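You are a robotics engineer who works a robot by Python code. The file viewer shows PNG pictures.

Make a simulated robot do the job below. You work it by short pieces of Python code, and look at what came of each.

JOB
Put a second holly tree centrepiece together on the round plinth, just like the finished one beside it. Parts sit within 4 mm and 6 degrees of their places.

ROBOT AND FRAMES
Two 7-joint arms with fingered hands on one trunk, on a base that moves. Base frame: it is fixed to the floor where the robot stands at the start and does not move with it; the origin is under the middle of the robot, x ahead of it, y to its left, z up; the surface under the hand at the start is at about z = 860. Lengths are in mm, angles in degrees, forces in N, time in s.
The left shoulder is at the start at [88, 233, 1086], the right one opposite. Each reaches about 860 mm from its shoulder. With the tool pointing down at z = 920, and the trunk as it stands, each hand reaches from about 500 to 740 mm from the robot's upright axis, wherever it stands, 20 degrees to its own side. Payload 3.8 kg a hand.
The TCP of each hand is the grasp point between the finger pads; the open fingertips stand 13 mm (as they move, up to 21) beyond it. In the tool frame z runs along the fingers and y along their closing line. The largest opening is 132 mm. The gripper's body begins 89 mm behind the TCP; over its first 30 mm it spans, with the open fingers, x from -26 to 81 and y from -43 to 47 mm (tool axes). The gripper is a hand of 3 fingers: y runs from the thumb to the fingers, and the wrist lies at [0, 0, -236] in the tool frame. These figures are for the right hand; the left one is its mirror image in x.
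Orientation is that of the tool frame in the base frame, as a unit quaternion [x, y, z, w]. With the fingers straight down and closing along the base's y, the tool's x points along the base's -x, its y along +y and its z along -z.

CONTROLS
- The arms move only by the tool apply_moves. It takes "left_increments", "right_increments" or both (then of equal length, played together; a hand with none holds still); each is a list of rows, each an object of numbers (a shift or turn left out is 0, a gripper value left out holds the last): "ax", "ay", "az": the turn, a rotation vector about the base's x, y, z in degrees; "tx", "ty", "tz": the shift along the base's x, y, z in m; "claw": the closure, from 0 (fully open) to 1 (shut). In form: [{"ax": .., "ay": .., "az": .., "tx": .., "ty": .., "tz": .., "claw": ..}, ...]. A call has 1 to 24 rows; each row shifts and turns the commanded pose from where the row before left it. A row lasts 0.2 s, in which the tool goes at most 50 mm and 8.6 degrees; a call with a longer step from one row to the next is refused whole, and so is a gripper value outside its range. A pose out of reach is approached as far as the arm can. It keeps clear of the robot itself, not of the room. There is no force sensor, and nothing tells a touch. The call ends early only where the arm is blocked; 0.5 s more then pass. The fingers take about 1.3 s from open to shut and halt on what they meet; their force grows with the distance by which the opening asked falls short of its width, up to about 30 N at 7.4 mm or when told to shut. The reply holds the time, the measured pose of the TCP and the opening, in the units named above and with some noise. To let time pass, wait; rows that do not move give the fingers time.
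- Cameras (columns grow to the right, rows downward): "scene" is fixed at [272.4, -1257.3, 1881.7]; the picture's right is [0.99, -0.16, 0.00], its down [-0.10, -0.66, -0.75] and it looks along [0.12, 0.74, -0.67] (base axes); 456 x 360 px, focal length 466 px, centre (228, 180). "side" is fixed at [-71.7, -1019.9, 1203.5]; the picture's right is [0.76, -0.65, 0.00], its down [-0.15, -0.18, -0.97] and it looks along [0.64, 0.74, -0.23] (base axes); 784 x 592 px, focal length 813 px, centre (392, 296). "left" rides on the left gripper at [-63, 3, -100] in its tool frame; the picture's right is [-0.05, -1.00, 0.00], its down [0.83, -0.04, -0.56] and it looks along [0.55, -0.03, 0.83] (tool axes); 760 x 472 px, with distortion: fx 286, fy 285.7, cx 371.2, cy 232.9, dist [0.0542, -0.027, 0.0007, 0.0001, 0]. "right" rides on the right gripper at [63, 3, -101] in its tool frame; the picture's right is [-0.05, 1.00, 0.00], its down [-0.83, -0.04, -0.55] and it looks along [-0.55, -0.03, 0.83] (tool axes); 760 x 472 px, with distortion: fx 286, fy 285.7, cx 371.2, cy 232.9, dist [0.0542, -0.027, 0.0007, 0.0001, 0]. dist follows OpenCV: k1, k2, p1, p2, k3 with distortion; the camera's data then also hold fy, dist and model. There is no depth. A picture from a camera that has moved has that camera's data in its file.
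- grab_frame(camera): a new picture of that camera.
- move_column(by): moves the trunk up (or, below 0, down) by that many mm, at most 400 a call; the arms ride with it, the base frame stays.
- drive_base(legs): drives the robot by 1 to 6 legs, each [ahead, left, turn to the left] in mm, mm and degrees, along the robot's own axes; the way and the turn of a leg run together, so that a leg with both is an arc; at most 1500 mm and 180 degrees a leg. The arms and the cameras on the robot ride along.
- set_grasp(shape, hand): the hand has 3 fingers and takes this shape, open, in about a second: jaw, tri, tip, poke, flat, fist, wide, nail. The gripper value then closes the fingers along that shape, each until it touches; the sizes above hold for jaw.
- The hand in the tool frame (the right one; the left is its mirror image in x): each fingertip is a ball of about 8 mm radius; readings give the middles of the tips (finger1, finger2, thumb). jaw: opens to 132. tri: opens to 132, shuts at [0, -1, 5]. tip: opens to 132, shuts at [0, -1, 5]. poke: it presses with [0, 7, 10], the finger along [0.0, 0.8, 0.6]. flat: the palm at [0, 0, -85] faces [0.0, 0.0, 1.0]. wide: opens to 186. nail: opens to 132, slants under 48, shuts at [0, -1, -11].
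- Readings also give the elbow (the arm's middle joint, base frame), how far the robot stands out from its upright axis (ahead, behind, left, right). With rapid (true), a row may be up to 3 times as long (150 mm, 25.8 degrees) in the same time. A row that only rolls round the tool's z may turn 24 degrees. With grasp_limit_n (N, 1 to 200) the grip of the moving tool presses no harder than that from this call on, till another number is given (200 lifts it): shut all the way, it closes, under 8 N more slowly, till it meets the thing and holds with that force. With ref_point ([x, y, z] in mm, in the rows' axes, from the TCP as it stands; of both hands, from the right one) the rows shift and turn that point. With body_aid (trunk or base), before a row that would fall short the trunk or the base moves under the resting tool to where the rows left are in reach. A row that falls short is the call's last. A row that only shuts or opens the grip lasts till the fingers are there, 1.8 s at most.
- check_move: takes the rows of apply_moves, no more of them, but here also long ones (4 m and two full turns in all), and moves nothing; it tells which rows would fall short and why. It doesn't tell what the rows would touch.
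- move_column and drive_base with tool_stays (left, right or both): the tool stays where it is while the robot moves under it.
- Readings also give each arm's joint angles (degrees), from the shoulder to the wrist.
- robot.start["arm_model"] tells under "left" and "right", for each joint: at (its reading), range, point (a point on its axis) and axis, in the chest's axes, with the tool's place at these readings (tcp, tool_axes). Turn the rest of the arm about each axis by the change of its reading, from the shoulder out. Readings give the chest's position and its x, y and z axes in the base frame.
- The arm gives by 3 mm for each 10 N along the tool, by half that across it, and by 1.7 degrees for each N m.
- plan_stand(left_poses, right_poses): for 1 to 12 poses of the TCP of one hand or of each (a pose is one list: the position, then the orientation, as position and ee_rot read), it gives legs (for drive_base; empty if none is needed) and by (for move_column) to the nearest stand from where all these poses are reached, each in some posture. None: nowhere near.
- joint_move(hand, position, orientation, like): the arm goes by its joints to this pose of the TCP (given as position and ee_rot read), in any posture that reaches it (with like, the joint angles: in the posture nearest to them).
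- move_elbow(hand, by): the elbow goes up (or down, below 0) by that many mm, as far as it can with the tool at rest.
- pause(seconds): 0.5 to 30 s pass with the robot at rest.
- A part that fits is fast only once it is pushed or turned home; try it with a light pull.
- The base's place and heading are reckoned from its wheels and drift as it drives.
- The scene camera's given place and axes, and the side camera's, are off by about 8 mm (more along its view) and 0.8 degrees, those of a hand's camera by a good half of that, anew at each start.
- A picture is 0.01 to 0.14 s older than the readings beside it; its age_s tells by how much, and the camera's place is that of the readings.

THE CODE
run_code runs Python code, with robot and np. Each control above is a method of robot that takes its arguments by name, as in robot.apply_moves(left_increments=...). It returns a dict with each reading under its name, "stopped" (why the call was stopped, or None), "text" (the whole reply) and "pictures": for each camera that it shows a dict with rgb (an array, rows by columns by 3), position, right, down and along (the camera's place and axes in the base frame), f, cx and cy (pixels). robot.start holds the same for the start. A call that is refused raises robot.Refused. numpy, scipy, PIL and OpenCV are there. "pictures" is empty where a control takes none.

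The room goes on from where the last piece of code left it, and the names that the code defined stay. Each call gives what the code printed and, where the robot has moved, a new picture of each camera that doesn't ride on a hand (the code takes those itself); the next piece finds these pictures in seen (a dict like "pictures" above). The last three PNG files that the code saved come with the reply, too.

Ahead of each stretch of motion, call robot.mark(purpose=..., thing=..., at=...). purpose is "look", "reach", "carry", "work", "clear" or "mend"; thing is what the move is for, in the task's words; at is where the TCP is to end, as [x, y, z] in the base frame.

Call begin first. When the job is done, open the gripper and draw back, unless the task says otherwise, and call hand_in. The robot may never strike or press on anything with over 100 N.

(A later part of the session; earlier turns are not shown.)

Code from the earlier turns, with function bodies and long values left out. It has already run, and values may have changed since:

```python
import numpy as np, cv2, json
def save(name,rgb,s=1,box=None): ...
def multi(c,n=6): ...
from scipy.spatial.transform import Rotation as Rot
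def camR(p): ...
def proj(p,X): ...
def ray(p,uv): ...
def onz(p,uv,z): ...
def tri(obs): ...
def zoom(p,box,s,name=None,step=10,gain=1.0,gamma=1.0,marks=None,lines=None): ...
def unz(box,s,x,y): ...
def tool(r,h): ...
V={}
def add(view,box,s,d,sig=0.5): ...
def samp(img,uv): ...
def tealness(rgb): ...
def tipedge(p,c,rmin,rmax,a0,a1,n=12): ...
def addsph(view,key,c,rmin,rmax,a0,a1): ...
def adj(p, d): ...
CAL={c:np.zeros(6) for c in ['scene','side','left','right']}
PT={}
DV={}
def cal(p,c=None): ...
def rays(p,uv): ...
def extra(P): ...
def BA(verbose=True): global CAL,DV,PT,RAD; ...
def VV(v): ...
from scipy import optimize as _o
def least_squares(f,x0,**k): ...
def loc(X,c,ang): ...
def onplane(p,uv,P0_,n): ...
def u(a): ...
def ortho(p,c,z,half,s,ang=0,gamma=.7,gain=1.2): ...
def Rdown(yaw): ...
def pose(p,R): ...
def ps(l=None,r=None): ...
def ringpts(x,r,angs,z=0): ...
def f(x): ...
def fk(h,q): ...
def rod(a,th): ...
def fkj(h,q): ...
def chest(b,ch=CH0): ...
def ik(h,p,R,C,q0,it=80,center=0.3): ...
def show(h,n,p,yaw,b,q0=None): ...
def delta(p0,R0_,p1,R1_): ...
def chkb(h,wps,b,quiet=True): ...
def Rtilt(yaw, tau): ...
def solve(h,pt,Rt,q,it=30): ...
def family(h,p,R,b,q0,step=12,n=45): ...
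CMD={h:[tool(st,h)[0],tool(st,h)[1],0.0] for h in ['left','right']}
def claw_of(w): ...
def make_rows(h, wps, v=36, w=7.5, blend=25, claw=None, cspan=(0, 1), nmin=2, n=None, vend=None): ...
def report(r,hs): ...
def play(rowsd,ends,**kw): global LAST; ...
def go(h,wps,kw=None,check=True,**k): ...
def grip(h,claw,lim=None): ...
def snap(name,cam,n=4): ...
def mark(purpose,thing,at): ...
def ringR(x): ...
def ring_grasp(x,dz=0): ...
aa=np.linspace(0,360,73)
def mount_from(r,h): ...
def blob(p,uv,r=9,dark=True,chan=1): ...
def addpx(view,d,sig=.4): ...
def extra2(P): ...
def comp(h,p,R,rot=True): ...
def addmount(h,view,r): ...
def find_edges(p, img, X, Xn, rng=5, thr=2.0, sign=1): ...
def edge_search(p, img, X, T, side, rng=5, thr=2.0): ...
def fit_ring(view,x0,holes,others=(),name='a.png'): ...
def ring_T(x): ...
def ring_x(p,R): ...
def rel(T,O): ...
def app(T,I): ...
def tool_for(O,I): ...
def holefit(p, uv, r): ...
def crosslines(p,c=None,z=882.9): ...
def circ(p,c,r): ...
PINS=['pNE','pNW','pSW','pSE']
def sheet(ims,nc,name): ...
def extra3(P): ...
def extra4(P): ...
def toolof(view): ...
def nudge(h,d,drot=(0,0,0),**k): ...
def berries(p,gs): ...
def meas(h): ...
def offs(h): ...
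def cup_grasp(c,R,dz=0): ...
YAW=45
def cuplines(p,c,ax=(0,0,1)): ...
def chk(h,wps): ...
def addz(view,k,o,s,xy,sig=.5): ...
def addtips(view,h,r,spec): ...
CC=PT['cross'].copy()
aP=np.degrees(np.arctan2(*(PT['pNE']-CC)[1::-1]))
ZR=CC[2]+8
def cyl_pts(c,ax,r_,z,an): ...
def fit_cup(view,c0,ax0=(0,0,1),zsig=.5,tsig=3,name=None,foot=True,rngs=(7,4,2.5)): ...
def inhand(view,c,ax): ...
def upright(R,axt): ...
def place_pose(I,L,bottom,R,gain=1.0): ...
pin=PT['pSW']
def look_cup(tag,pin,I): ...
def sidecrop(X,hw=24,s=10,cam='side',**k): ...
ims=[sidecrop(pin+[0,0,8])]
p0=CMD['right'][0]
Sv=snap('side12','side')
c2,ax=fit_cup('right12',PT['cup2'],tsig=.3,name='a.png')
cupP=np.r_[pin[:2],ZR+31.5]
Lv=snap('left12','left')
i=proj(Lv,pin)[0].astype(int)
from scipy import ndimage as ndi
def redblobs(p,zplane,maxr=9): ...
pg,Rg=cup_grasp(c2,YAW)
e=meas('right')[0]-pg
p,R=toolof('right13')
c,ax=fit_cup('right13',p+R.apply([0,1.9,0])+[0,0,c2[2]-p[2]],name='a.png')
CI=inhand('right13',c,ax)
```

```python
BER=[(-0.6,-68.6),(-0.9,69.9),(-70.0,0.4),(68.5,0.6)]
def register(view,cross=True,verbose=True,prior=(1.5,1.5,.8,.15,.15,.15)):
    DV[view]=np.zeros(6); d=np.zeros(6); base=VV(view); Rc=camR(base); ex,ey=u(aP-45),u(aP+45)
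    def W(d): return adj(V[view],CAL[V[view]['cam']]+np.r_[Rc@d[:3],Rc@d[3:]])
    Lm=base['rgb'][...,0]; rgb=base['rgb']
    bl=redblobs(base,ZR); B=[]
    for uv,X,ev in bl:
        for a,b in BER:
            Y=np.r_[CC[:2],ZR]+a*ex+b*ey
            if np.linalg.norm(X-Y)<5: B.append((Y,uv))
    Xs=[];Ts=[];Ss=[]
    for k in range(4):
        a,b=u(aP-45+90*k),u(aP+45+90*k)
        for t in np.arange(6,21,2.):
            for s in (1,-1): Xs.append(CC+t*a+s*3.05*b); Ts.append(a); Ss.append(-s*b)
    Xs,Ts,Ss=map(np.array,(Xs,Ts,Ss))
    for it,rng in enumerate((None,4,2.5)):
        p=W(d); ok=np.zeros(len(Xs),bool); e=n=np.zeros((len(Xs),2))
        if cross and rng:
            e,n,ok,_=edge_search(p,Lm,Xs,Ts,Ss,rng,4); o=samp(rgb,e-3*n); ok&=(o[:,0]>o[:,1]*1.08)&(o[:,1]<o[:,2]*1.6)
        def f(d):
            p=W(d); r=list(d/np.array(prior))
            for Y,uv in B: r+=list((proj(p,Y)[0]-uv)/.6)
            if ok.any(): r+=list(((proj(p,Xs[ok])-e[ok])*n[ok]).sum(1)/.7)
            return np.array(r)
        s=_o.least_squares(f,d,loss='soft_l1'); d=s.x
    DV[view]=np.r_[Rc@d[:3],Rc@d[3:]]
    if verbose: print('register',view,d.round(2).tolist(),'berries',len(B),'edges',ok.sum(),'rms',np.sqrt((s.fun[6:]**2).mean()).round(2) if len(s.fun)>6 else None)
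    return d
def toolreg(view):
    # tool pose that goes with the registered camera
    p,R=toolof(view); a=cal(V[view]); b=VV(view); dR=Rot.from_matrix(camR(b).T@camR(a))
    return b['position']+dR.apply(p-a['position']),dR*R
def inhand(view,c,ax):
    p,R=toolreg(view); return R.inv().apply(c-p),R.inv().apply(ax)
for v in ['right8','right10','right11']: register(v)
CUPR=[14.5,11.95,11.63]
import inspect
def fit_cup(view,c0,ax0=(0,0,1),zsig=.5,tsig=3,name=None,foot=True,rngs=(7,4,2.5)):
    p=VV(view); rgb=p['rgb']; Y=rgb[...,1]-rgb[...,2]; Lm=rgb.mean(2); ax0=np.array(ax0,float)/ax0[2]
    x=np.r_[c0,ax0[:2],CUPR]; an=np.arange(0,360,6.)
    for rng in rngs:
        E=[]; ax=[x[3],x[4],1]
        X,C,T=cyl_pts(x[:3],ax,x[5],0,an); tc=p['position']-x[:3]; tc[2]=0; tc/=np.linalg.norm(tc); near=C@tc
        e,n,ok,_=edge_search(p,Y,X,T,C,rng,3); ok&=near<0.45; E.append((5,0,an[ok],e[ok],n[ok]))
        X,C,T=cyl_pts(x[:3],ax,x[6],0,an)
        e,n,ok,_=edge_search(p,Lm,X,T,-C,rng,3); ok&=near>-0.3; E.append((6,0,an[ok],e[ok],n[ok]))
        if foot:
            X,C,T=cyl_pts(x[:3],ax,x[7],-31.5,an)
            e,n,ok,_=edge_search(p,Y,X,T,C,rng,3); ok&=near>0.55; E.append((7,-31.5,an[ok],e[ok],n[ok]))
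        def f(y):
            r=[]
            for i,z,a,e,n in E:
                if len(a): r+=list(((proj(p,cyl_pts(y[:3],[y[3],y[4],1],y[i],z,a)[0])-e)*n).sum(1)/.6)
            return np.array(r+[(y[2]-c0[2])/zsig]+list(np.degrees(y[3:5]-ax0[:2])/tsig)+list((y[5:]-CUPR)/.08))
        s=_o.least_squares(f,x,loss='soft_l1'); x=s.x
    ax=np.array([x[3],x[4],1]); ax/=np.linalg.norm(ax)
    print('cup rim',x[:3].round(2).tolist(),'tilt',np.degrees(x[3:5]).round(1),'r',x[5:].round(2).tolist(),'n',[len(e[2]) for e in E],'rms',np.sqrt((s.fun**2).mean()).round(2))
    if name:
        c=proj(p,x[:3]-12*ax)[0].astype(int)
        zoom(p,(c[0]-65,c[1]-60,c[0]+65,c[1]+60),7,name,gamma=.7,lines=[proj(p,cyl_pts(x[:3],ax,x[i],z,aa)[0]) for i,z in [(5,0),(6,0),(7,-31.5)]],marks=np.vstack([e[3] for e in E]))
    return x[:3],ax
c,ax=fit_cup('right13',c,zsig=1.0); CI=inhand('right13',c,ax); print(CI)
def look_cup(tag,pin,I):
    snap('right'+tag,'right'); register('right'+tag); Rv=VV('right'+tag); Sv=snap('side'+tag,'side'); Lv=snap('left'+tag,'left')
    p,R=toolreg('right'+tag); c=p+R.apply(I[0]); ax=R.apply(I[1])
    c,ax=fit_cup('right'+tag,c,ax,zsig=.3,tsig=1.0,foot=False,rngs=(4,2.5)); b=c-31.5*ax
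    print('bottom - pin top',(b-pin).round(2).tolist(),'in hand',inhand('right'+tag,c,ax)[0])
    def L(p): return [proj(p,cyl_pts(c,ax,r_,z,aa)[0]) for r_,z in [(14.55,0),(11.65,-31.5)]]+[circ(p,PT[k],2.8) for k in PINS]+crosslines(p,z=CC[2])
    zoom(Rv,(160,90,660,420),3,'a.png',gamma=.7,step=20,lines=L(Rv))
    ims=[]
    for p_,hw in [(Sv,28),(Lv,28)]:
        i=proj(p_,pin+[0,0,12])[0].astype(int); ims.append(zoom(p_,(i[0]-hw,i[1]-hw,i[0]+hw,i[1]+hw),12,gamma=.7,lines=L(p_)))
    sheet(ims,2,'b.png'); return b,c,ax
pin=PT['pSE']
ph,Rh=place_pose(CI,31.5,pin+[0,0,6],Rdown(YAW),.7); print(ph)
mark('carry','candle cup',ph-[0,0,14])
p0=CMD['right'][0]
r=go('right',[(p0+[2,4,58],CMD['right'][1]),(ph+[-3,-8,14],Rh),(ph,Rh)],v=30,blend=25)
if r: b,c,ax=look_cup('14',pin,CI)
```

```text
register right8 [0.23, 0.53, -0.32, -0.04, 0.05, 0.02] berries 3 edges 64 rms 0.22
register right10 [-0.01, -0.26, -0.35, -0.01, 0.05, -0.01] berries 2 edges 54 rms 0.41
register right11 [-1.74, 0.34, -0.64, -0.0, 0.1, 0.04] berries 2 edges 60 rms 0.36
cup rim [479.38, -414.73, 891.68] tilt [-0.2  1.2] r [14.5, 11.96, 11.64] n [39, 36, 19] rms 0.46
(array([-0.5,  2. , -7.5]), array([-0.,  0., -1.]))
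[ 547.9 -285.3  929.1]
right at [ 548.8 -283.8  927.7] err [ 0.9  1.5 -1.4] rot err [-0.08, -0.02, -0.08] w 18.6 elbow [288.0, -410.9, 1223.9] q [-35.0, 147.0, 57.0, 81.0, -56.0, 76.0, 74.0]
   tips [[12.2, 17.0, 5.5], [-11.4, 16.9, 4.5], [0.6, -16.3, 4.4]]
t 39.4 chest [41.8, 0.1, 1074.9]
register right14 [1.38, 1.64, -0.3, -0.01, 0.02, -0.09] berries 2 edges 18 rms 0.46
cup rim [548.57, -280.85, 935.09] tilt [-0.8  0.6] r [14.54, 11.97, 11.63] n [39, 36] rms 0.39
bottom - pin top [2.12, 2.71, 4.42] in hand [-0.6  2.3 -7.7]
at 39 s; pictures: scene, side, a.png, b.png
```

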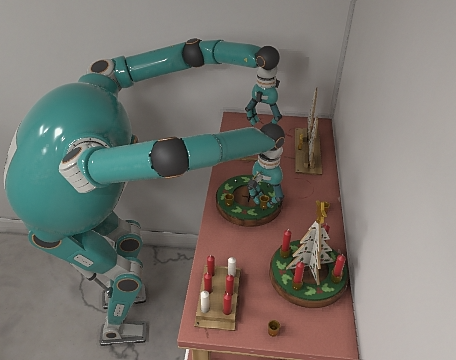

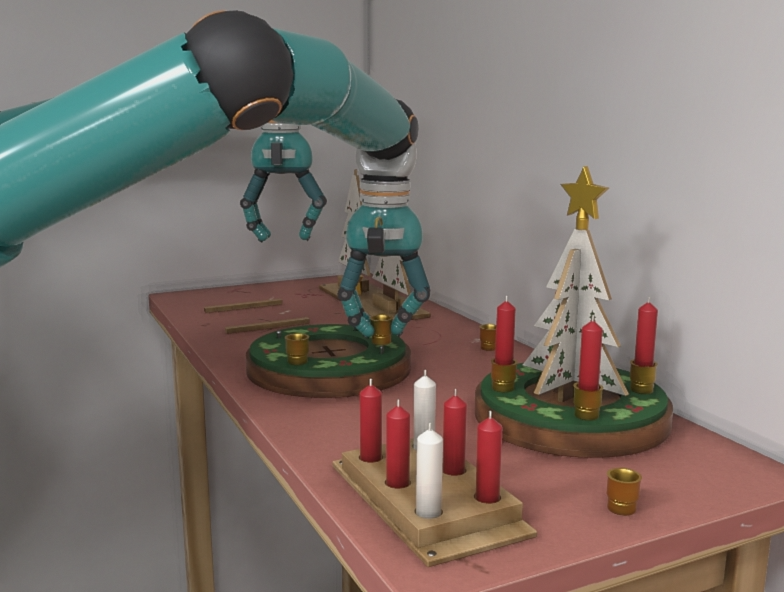

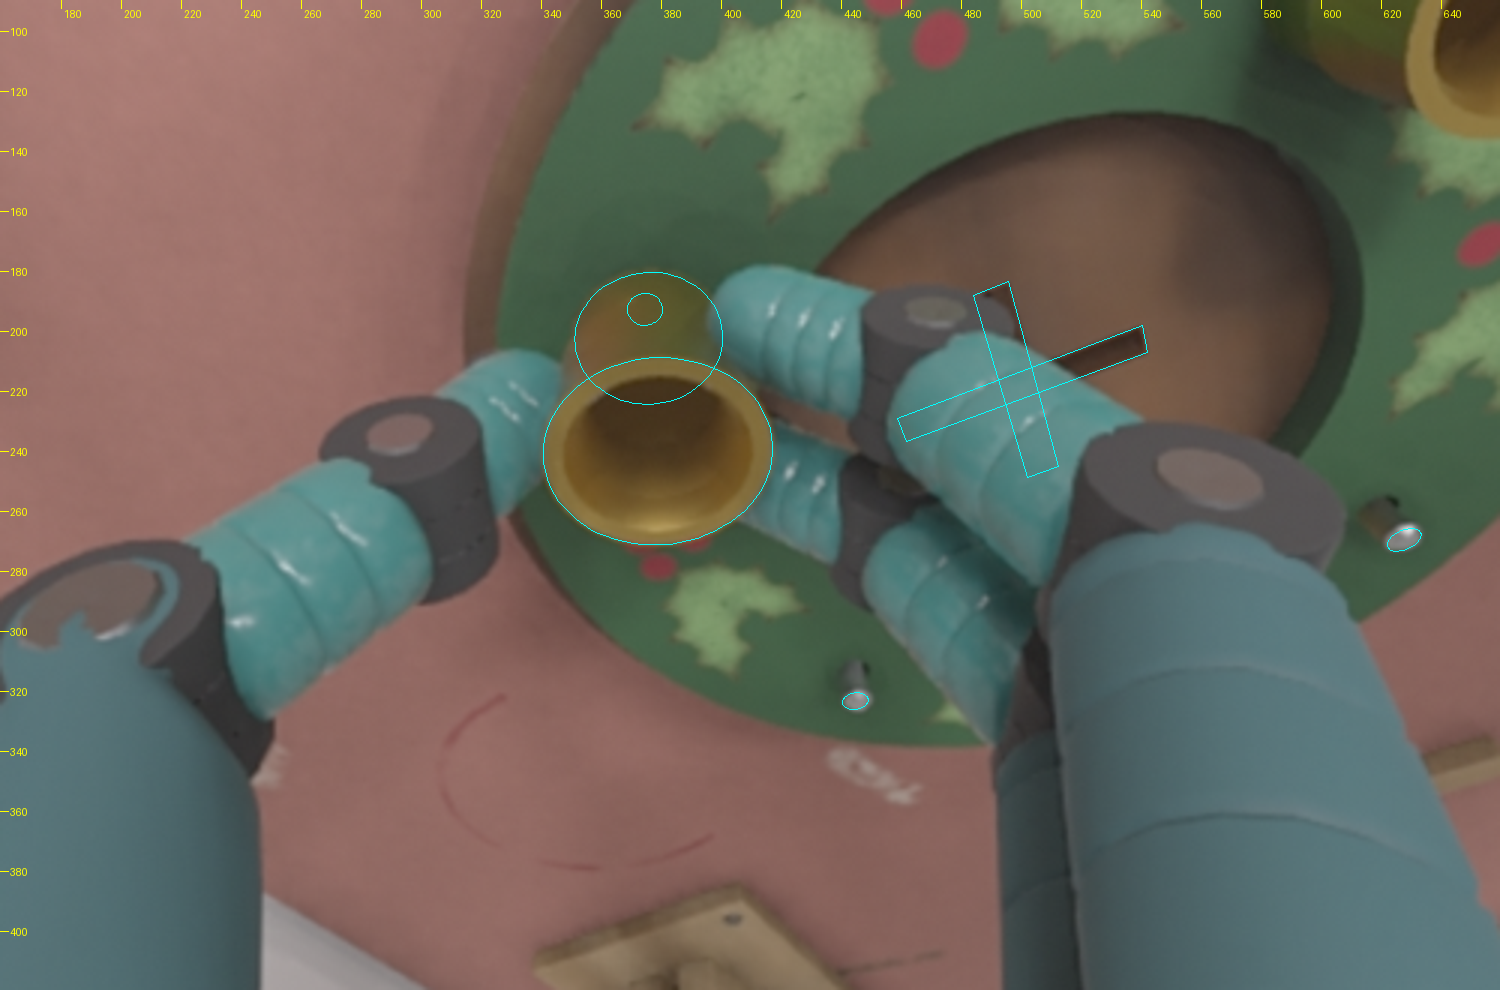

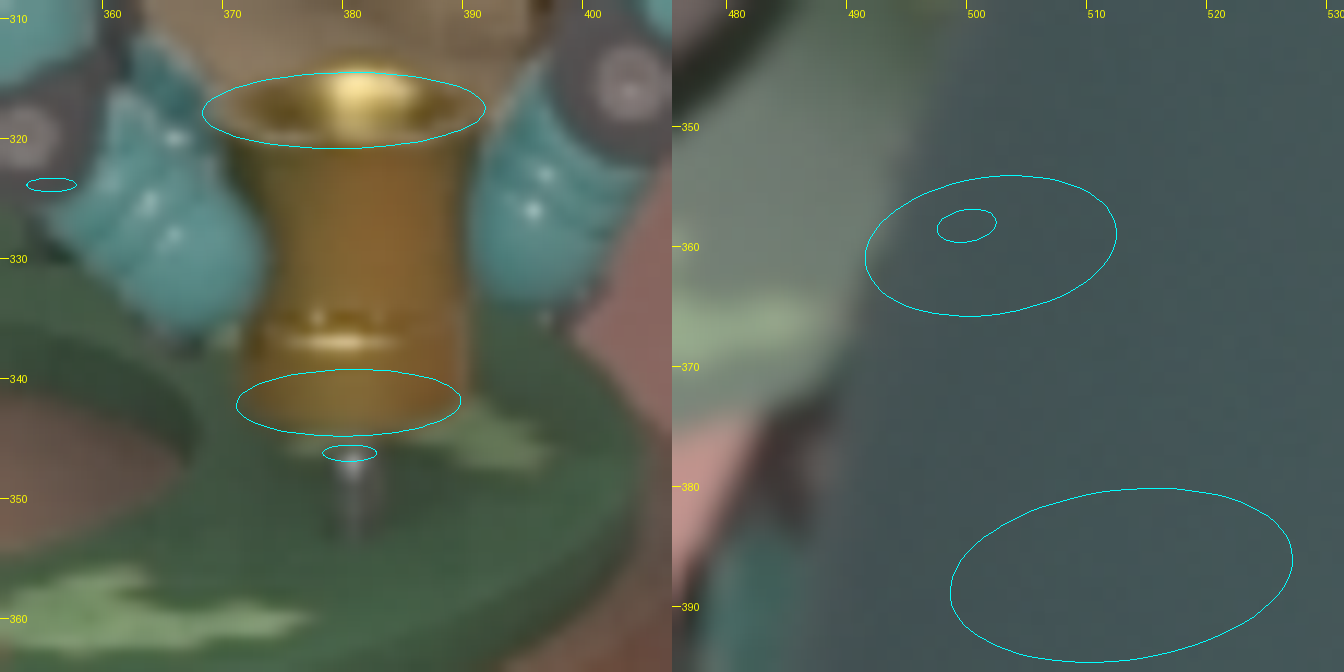

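```python
r=nudge('right',(-2.1,-2.7,-2.0),v=3)
b,c,ax=look_cup('15',pin,CI)
```

```text
right at [ 545.6 -287.6  925.5] err [-0.2  0.4 -1.6] rot err [-0.08, -0.02, -0.08] w 18.6 elbow [278.9, -413.6, 1222.7] q [-35.0, 146.0, 57.0, 82.0, -56.0, 75.0, 74.0]
   tips [[12.2, 17.0, 5.5], [-11.4, 16.9, 4.5], [0.6, -16.3, 4.4]]
t 40.1 chest [41.7, 0.1, 1074.9]
register right15 [1.68, 2.88, -0.04, 0.0, 0.0, -0.08] berries 3 edges 11 rms 0.47
cup rim [546.27, -284.51, 933.6] tilt [-1.2  0.3] r [14.53, 11.97, 11.63] n [39, 36] rms 0.44
bottom - pin top [0.05, -0.75, 2.93] in hand [-0.7  2.3 -7.6]
at 40 s; pictures: scene, side, a.png, b.png
```

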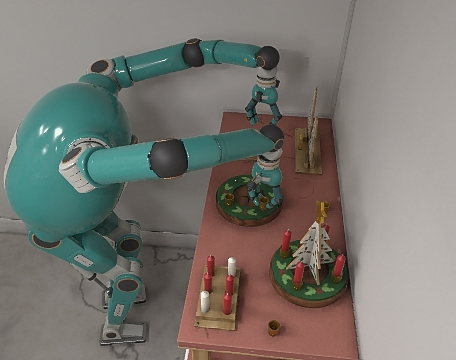

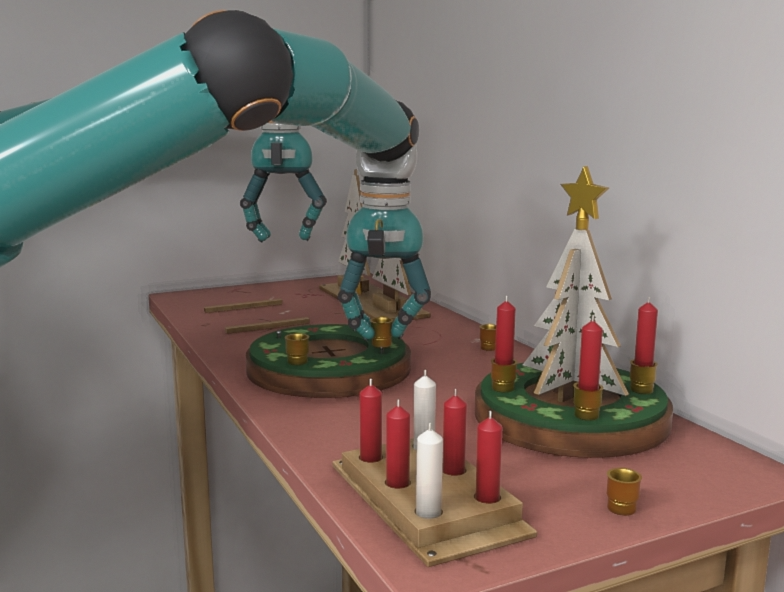

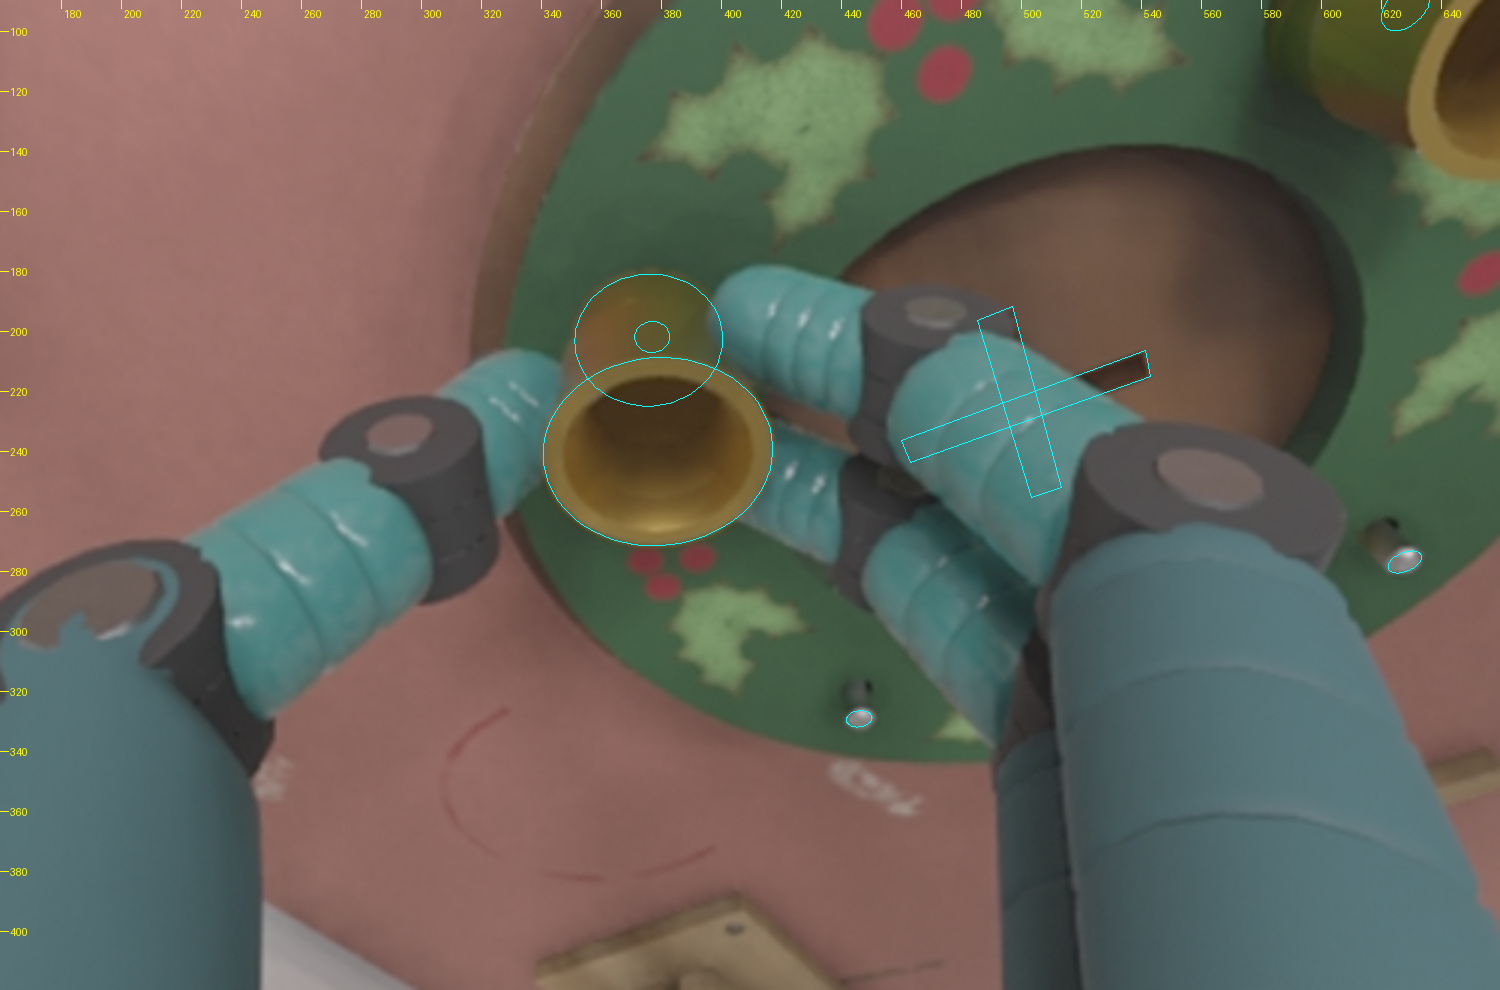

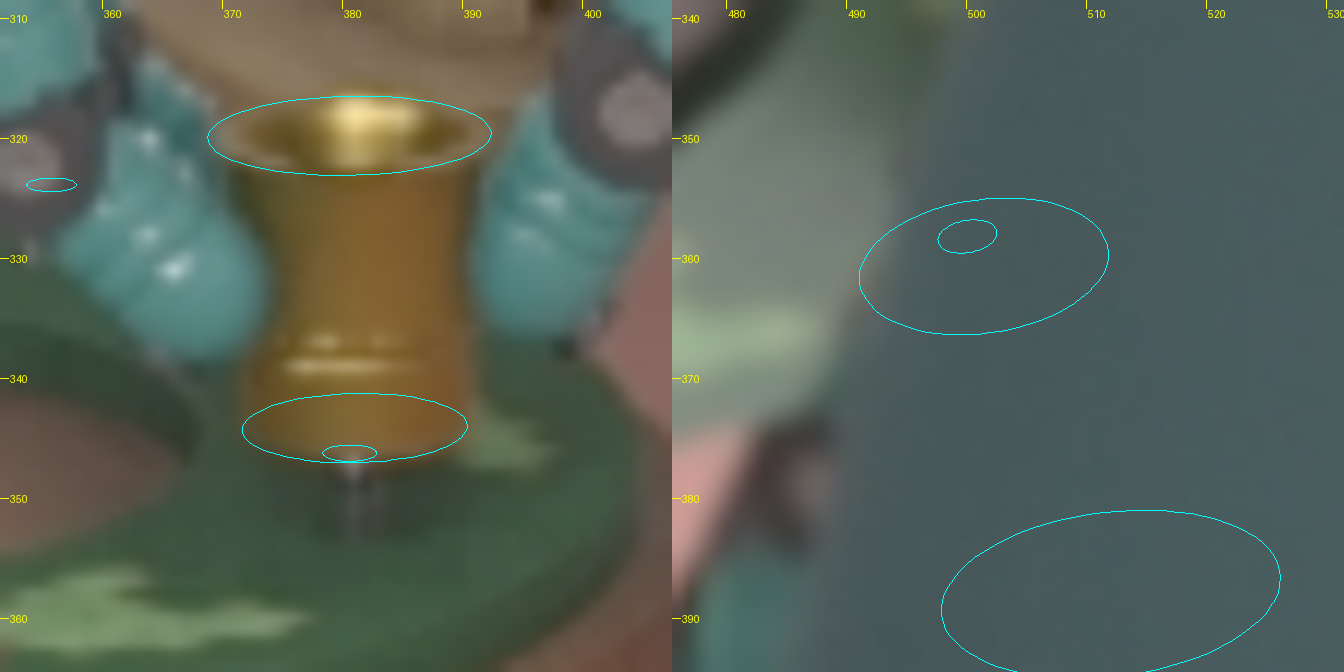

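```python
r=nudge('right',(0,0.6,-13),v=4.5)
b,c,ax=look_cup('16',pin,CI); print('bottom z - ring top',b[2]-ZR)
p0=CMD['right'][0]; g4=cup_grasp(PT['cup4'],YAW)[0]
for via in [(470,-560,1000),(400,-520,1010),(370,-540,1020),(340,-520,1010)]:
    print(via); chk('right',[(p0+[0,0,45],45),((470,-400,1000),45),(via,45),(g4+[0,0,100],45),(g4,45),(g4+[0,0,120],45),(via,45),((450,-350,990),45),(PT['pNW']+[0,0,60],45),(PT['pNW']+[0,0,15],45)])
```

```text
right at [ 545.1 -287.8  922.7] err [-0.7 -0.4  8.6] rot err [-0.05, -0.38, -0.19] w 19.2 elbow [283.6, -413.7, 1221.1] q [-35.0, 146.0, 56.0, 82.0, -56.0, 74.0, 74.0]
   tips [[12.2, 17.0, 5.5], [-12.1, 16.0, 4.2], [0.6, -16.3, 4.4]]
t 41.3 chest [39.5, 0.4, 1074.8]
register right16 [1.32, 0.4, -1.4, -0.07, 0.02, -0.11] berries 3 edges 10 rms 0.5
cup rim [546.99, -284.32, 929.83] tilt [-1.  -0.3] r [14.66, 12.04, 11.63] n [38, 36] rms 0.63
bottom - pin top [0.66, -0.26, -0.83] in hand [-1.1  1.9 -8.5]
bottom z - ring top 7.125280252134985
(470, -560, 1000)
right right hand would fall short: row 4, 5, 6, 9, 10 (row 4: the arm is stretched; short by 19.0 mm and 0.0 degrees; another posture of the arm reaches the last pose; with body_aid the robot looks for a place from which the rows are in reach)
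(400, -520, 1010)
right right hand would fall short: row 4, 5, 6, 9, 10 (row 4: the arm is stretched; short by 16.0 mm and 0.0 degrees; another posture of the arm reaches the last pose; with body_aid the robot looks for a place from which the rows are in reach)
(370, -540, 1020)
right right hand would fall short: row 4, 5, 6, 9, 10 (row 4: the arm is stretched; short by 16.0 mm and 0.0 degrees; another posture of the arm reaches the last pose; with body_aid the robot looks for a place from which the rows are in reach)
(340, -520, 1010)
right right hand would fall short: row 4, 5, 6, 9, 10 (row 4: the arm is stretched; short by 15.0 mm and 0.0 degrees; another posture of the arm reaches the last pose; with body_aid the robot looks for a place from which the rows are in reach)
at 41 s; pictures: scene, side, a.png, b.png
```

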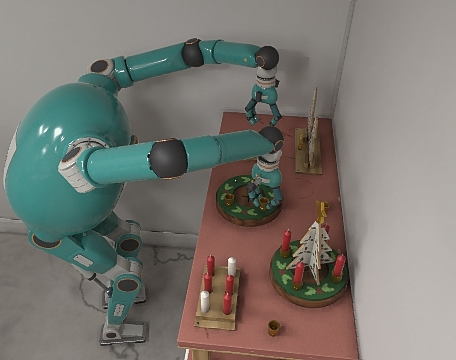

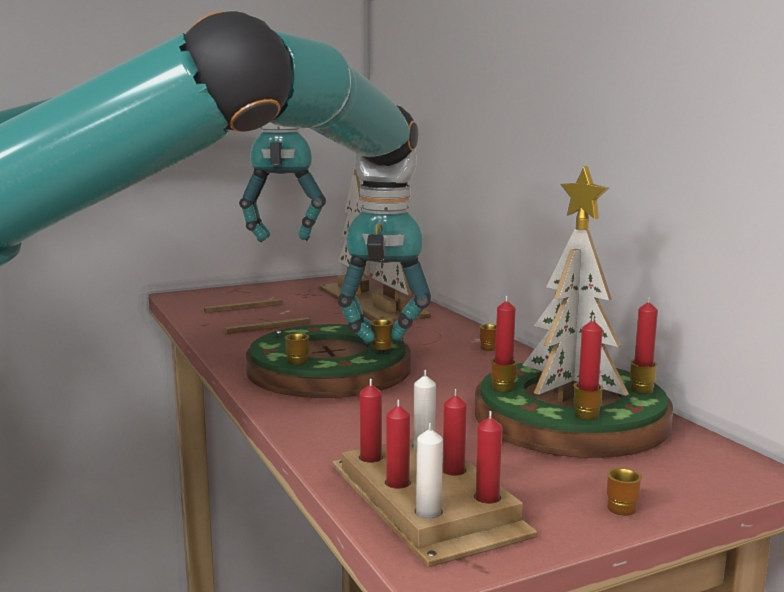

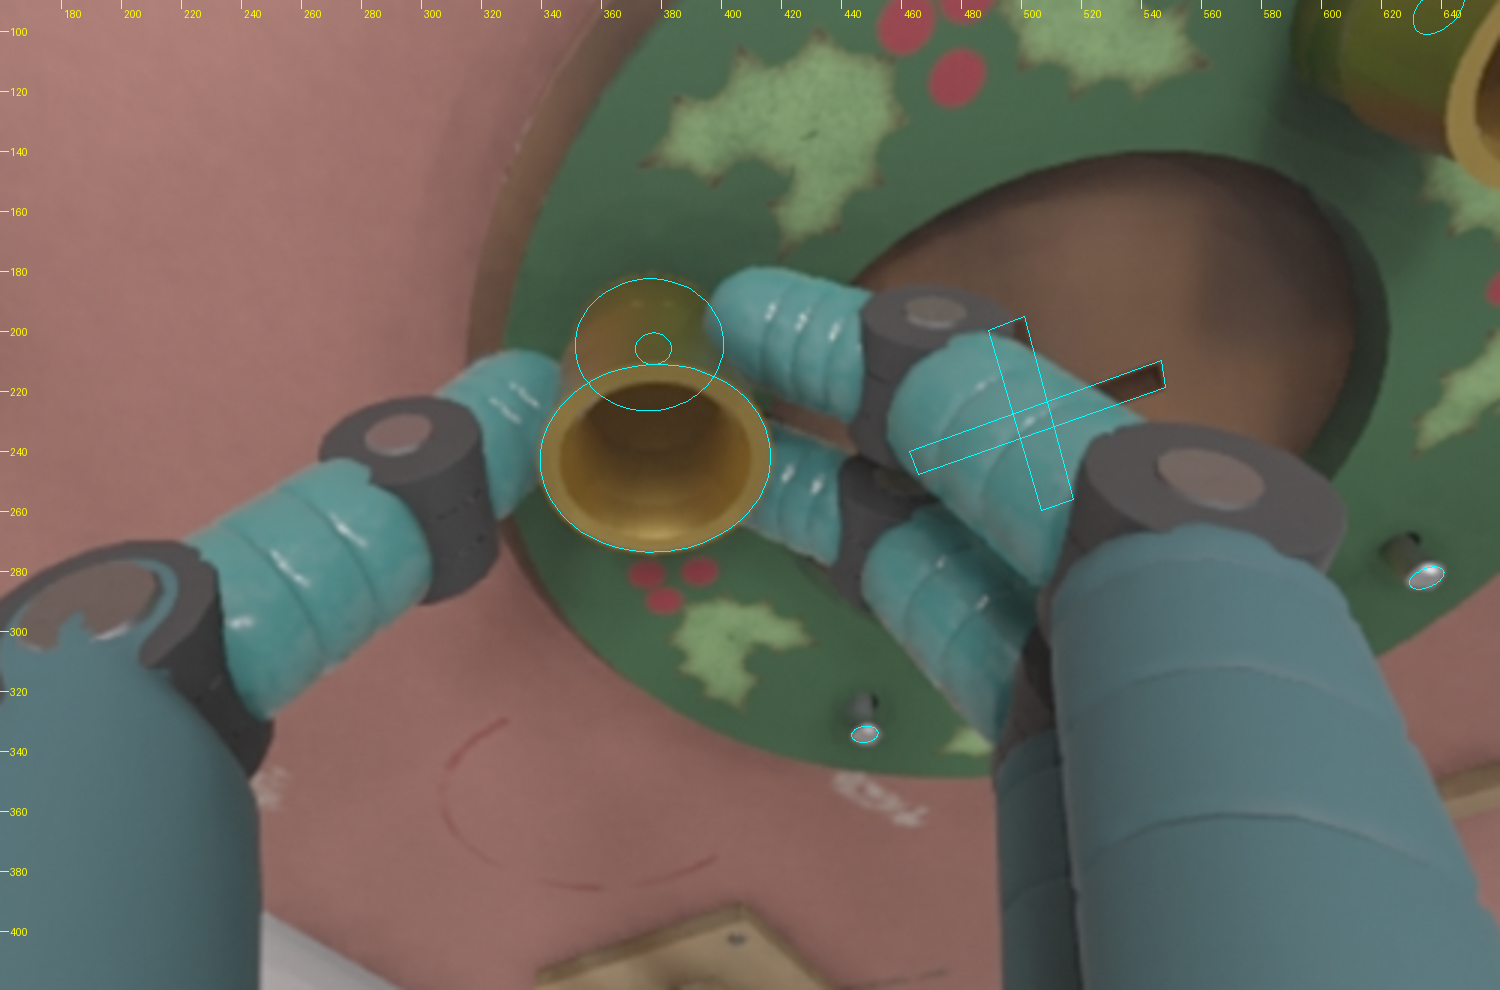

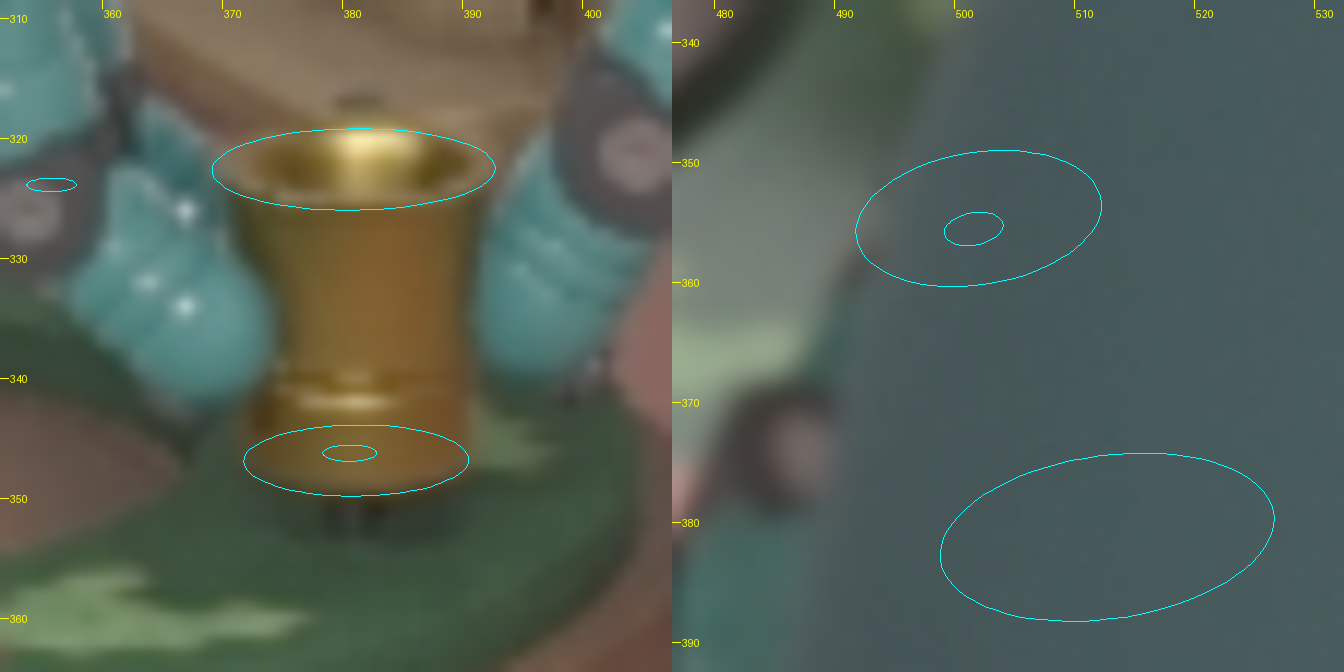

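```python
mark('mend','candle cup',CMD['right'][0]+[-1,0.5,0])
p0=CMD['right'][0].copy(); R0_=CMD['right'][1]
r=go('right',[(p0+[0,0,7],R0_),(p0+[-1.0,0.5,7],R0_)],v=3,blend=.1,check=False,nmin=4)
b,c,ax=look_cup('17',pin,CI); print('bottom z - ring top',b[2]-ZR)
```

```text
right at [ 546.3 -288.2  922.5] err [ 1.5 -1.3  1.4] rot err [-0.08, -0.02, -0.08] w 19.3 elbow [280.3, -415.0, 1218.5] q [-35.0, 146.0, 56.0, 82.0, -56.0, 75.0, 74.0]
   tips [[12.2, 17.0, 5.5], [-12.0, 16.2, 4.4], [0.6, -16.3, 4.4]]
t 42.2 chest [41.8, -0.8, 1073.6]
register right17 [0.52, 2.59, 0.28, 0.03, 0.02, -0.06] berries 3 edges 9 rms 0.49
cup rim [546.08, -284.2, 930.0] tilt [-1.2  0.1] r [14.61, 12.01, 11.63] n [39, 36] rms 0.57
bottom - pin top [-0.1, -0.32, -0.66] in hand [-0.8  2.1 -8. ]
bottom z - ring top 7.297990226629622
at 42 s; pictures: scene, side, a.png, b.png
```

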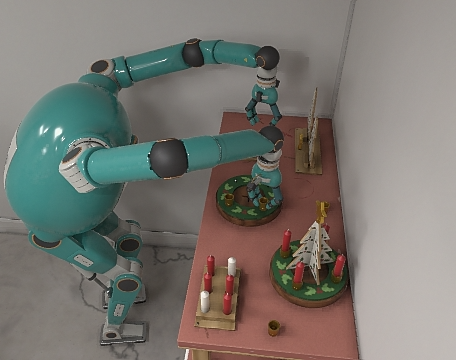

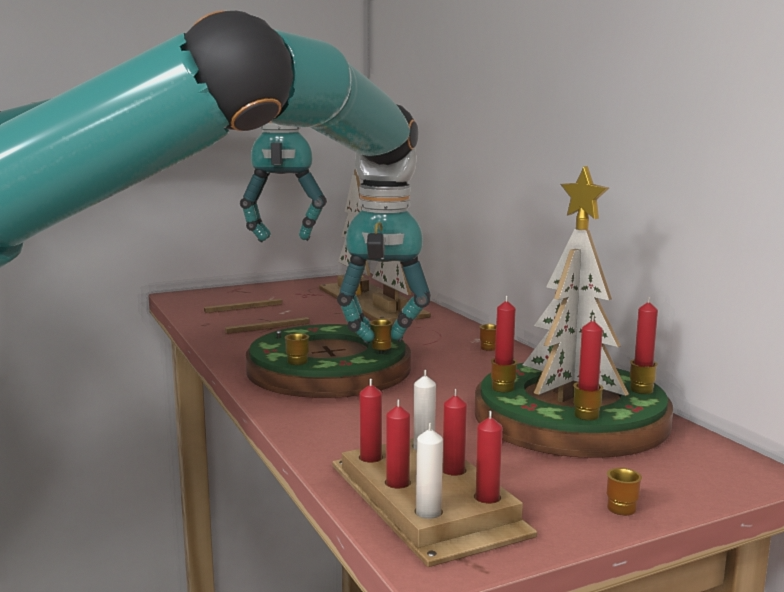

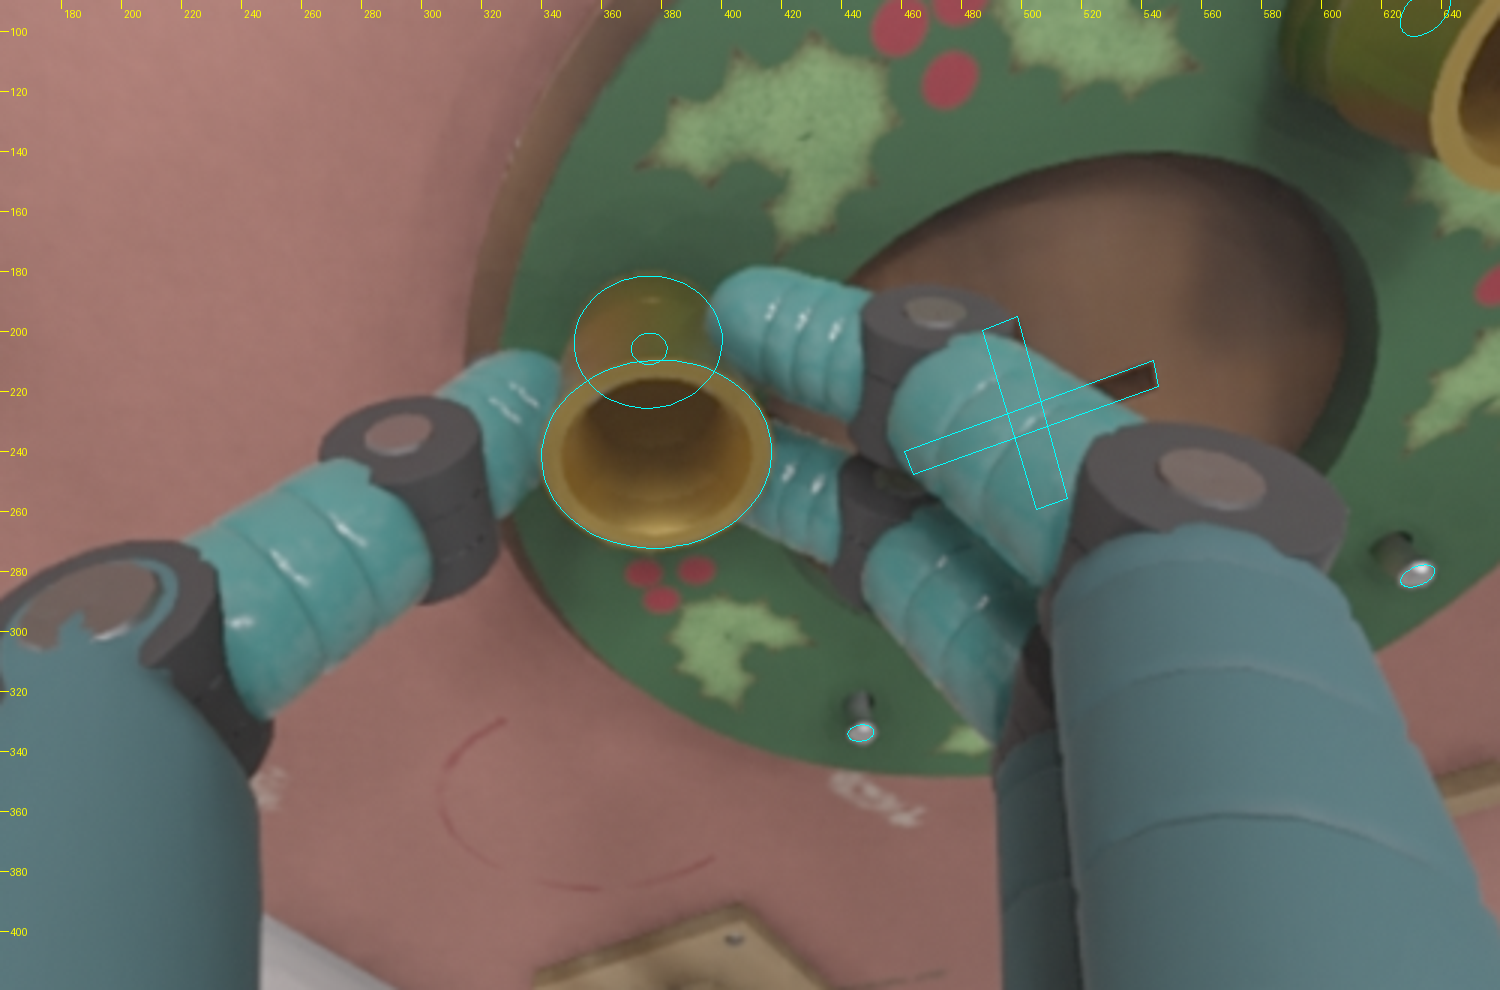

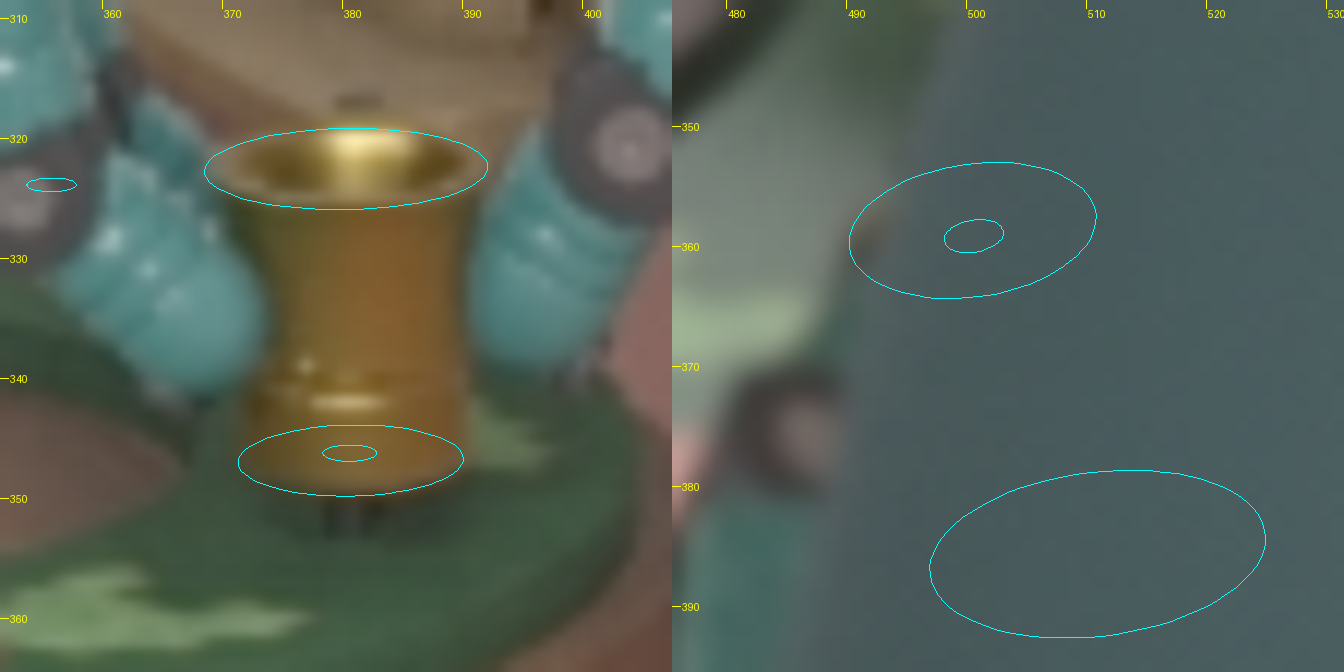

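```python
def fit_foot(view,b0,z,ax=(0,0,1),show=True):
    p=VV(view); rgb=p['rgb']; F=rgb[...,0]-rgb[...,2]; x=np.array(b0[:2],float); an=np.arange(0,360,4.)
    for rng in (5,3):
        X,C,T=cyl_pts(np.r_[x,z],ax,CUPR[2],0,an); tc=p['position']-np.r_[x,z]; tc[2]=0; tc/=np.linalg.norm(tc)
        e,n,ok,_=edge_search(p,F,X,T,C,rng,2); ok&=C@tc>0.45; o=samp(rgb,e+3*n); ok&=o[:,1]<o[:,2]*3; ok&=o.mean(1)<110
        s=_o.least_squares(lambda y:((proj(p,cyl_pts(np.r_[y,z],ax,CUPR[2],0,an[ok])[0])-e[ok])*n[ok]).sum(1),x,loss='soft_l1',f_scale=.4); x=s.x
    i=proj(p,np.r_[x,z])[0].astype(int)
    return np.r_[x,z],zoom(p,(i[0]-35,i[1]-35,i[0]+35,i[1]+15),7,gamma=.6,lines=[circ(p,np.r_[x,z],CUPR[2])],marks=e[ok])
ims=[]
for v,pn,z in [('right10',PT['pSW'],PT['pSW'][2]+5.7),('right11',PT['pSW'],ZR),('right15',pin,pin[2]+3.2),('right16',pin,pin[2]),('right17',pin,pin[2])]:
    f,im=fit_foot(v,pn,z); ims.append(im); d=f-pn; print(v,d.round(2).tolist(),'along45',round(d@u(45),2),'along135',round(d@u(135),2))
sheet(ims,3,'a.png')
```

```text
right10 [-0.52, -0.66, 5.7] along45 -0.83 along135 -0.1
right11 [0.25, -0.28, -8.02] along45 -0.02 along135 -0.38
right15 [-0.66, -1.25, 3.2] along45 -1.35 along135 -0.41
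right16 [-0.37, -1.09, 0.0] along45 -1.03 along135 -0.51
right17 [-0.95, -0.94, 0.0] along45 -1.33 along135 0.01
at 42 s; pictures: a.png
```

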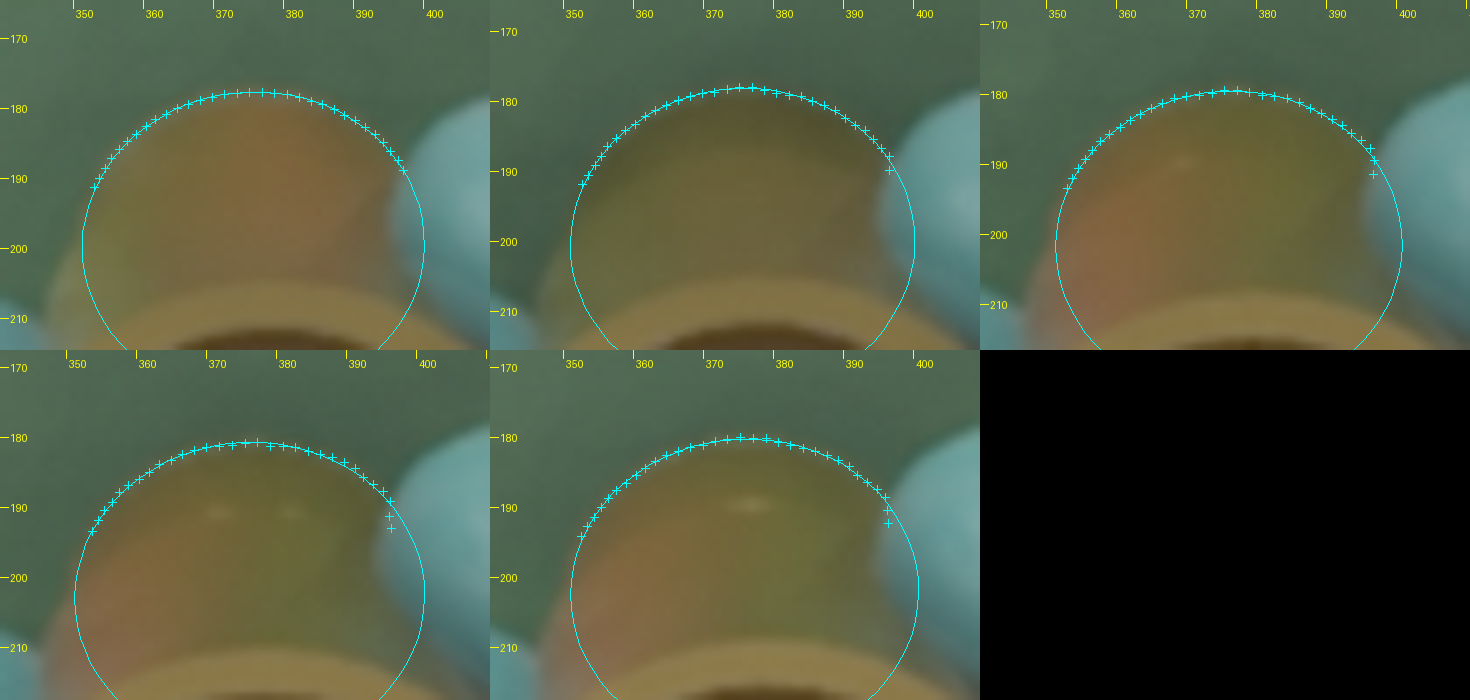

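```python
def look_foot(tag,pin,z,show=True):
    v='right'+tag; snap(v,'right'); register(v); Sv=snap('side'+tag,'side')
    p,R=toolreg(v); c=p+R.apply(CI[0]); zb=(c-31.5*R.apply(CI[1]))[2]
    f,im=fit_foot(v,c-31.5*R.apply(CI[1]),zb if z is None else z); d=f-pin
    print('foot - pin top',d.round(2).tolist(),'(z from the hand',round(zb-pin[2],1),')')
    i=proj(Sv,pin+[0,0,12])[0].astype(int)
    if show: sheet([im,zoom(Sv,(i[0]-24,i[1]-22,i[0]+24,i[1]+24),10,gamma=.7,lines=cuplines(Sv,np.r_[pin[:2],ZR+31.5]))],2,'a.png')
    return d,zb
r=nudge('right',(1.1,1.05,0),v=1)
r=nudge('right',(0,0,-2.0),v=2)
d,zb=look_foot('18',pin,None)
```

```text
right at [ 545.4 -286.5  923. ] err [-0.5 -0.6  1.9] rot err [-0.08, -0.02, -0.08] w 19.3 elbow [283.7, -415.7, 1223.6] q [-35.0, 146.0, 56.0, 82.0, -56.0, 75.0, 74.0]
   tips [[12.2, 17.0, 5.5], [-12.0, 16.2, 4.4], [0.6, -16.3, 4.4]]
t 42.8 chest [41.6, -0.8, 1073.8]
right at [ 546.9 -286.2  919.2] err [ 1.  -0.3  0.1] rot err [0.03, 0.03, -0.08] w 19.2 elbow [284.5, -408.7, 1219.6] q [-35.0, 147.0, 56.0, 82.0, -56.0, 74.0, 75.0]
   tips [[12.2, 17.0, 5.5], [-12.0, 16.2, 4.4], [0.6, -16.3, 4.4]]
t 43.6 chest [42.2, -0.8, 1073.7]
register right18 [1.07, 0.77, 0.16, 0.01, 0.01, -0.1] berries 3 edges 10 rms 0.52
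foot - pin top [0.29, 0.9, -4.42] (z from the hand -4.4 )
at 44 s; pictures: scene, side, a.png
```

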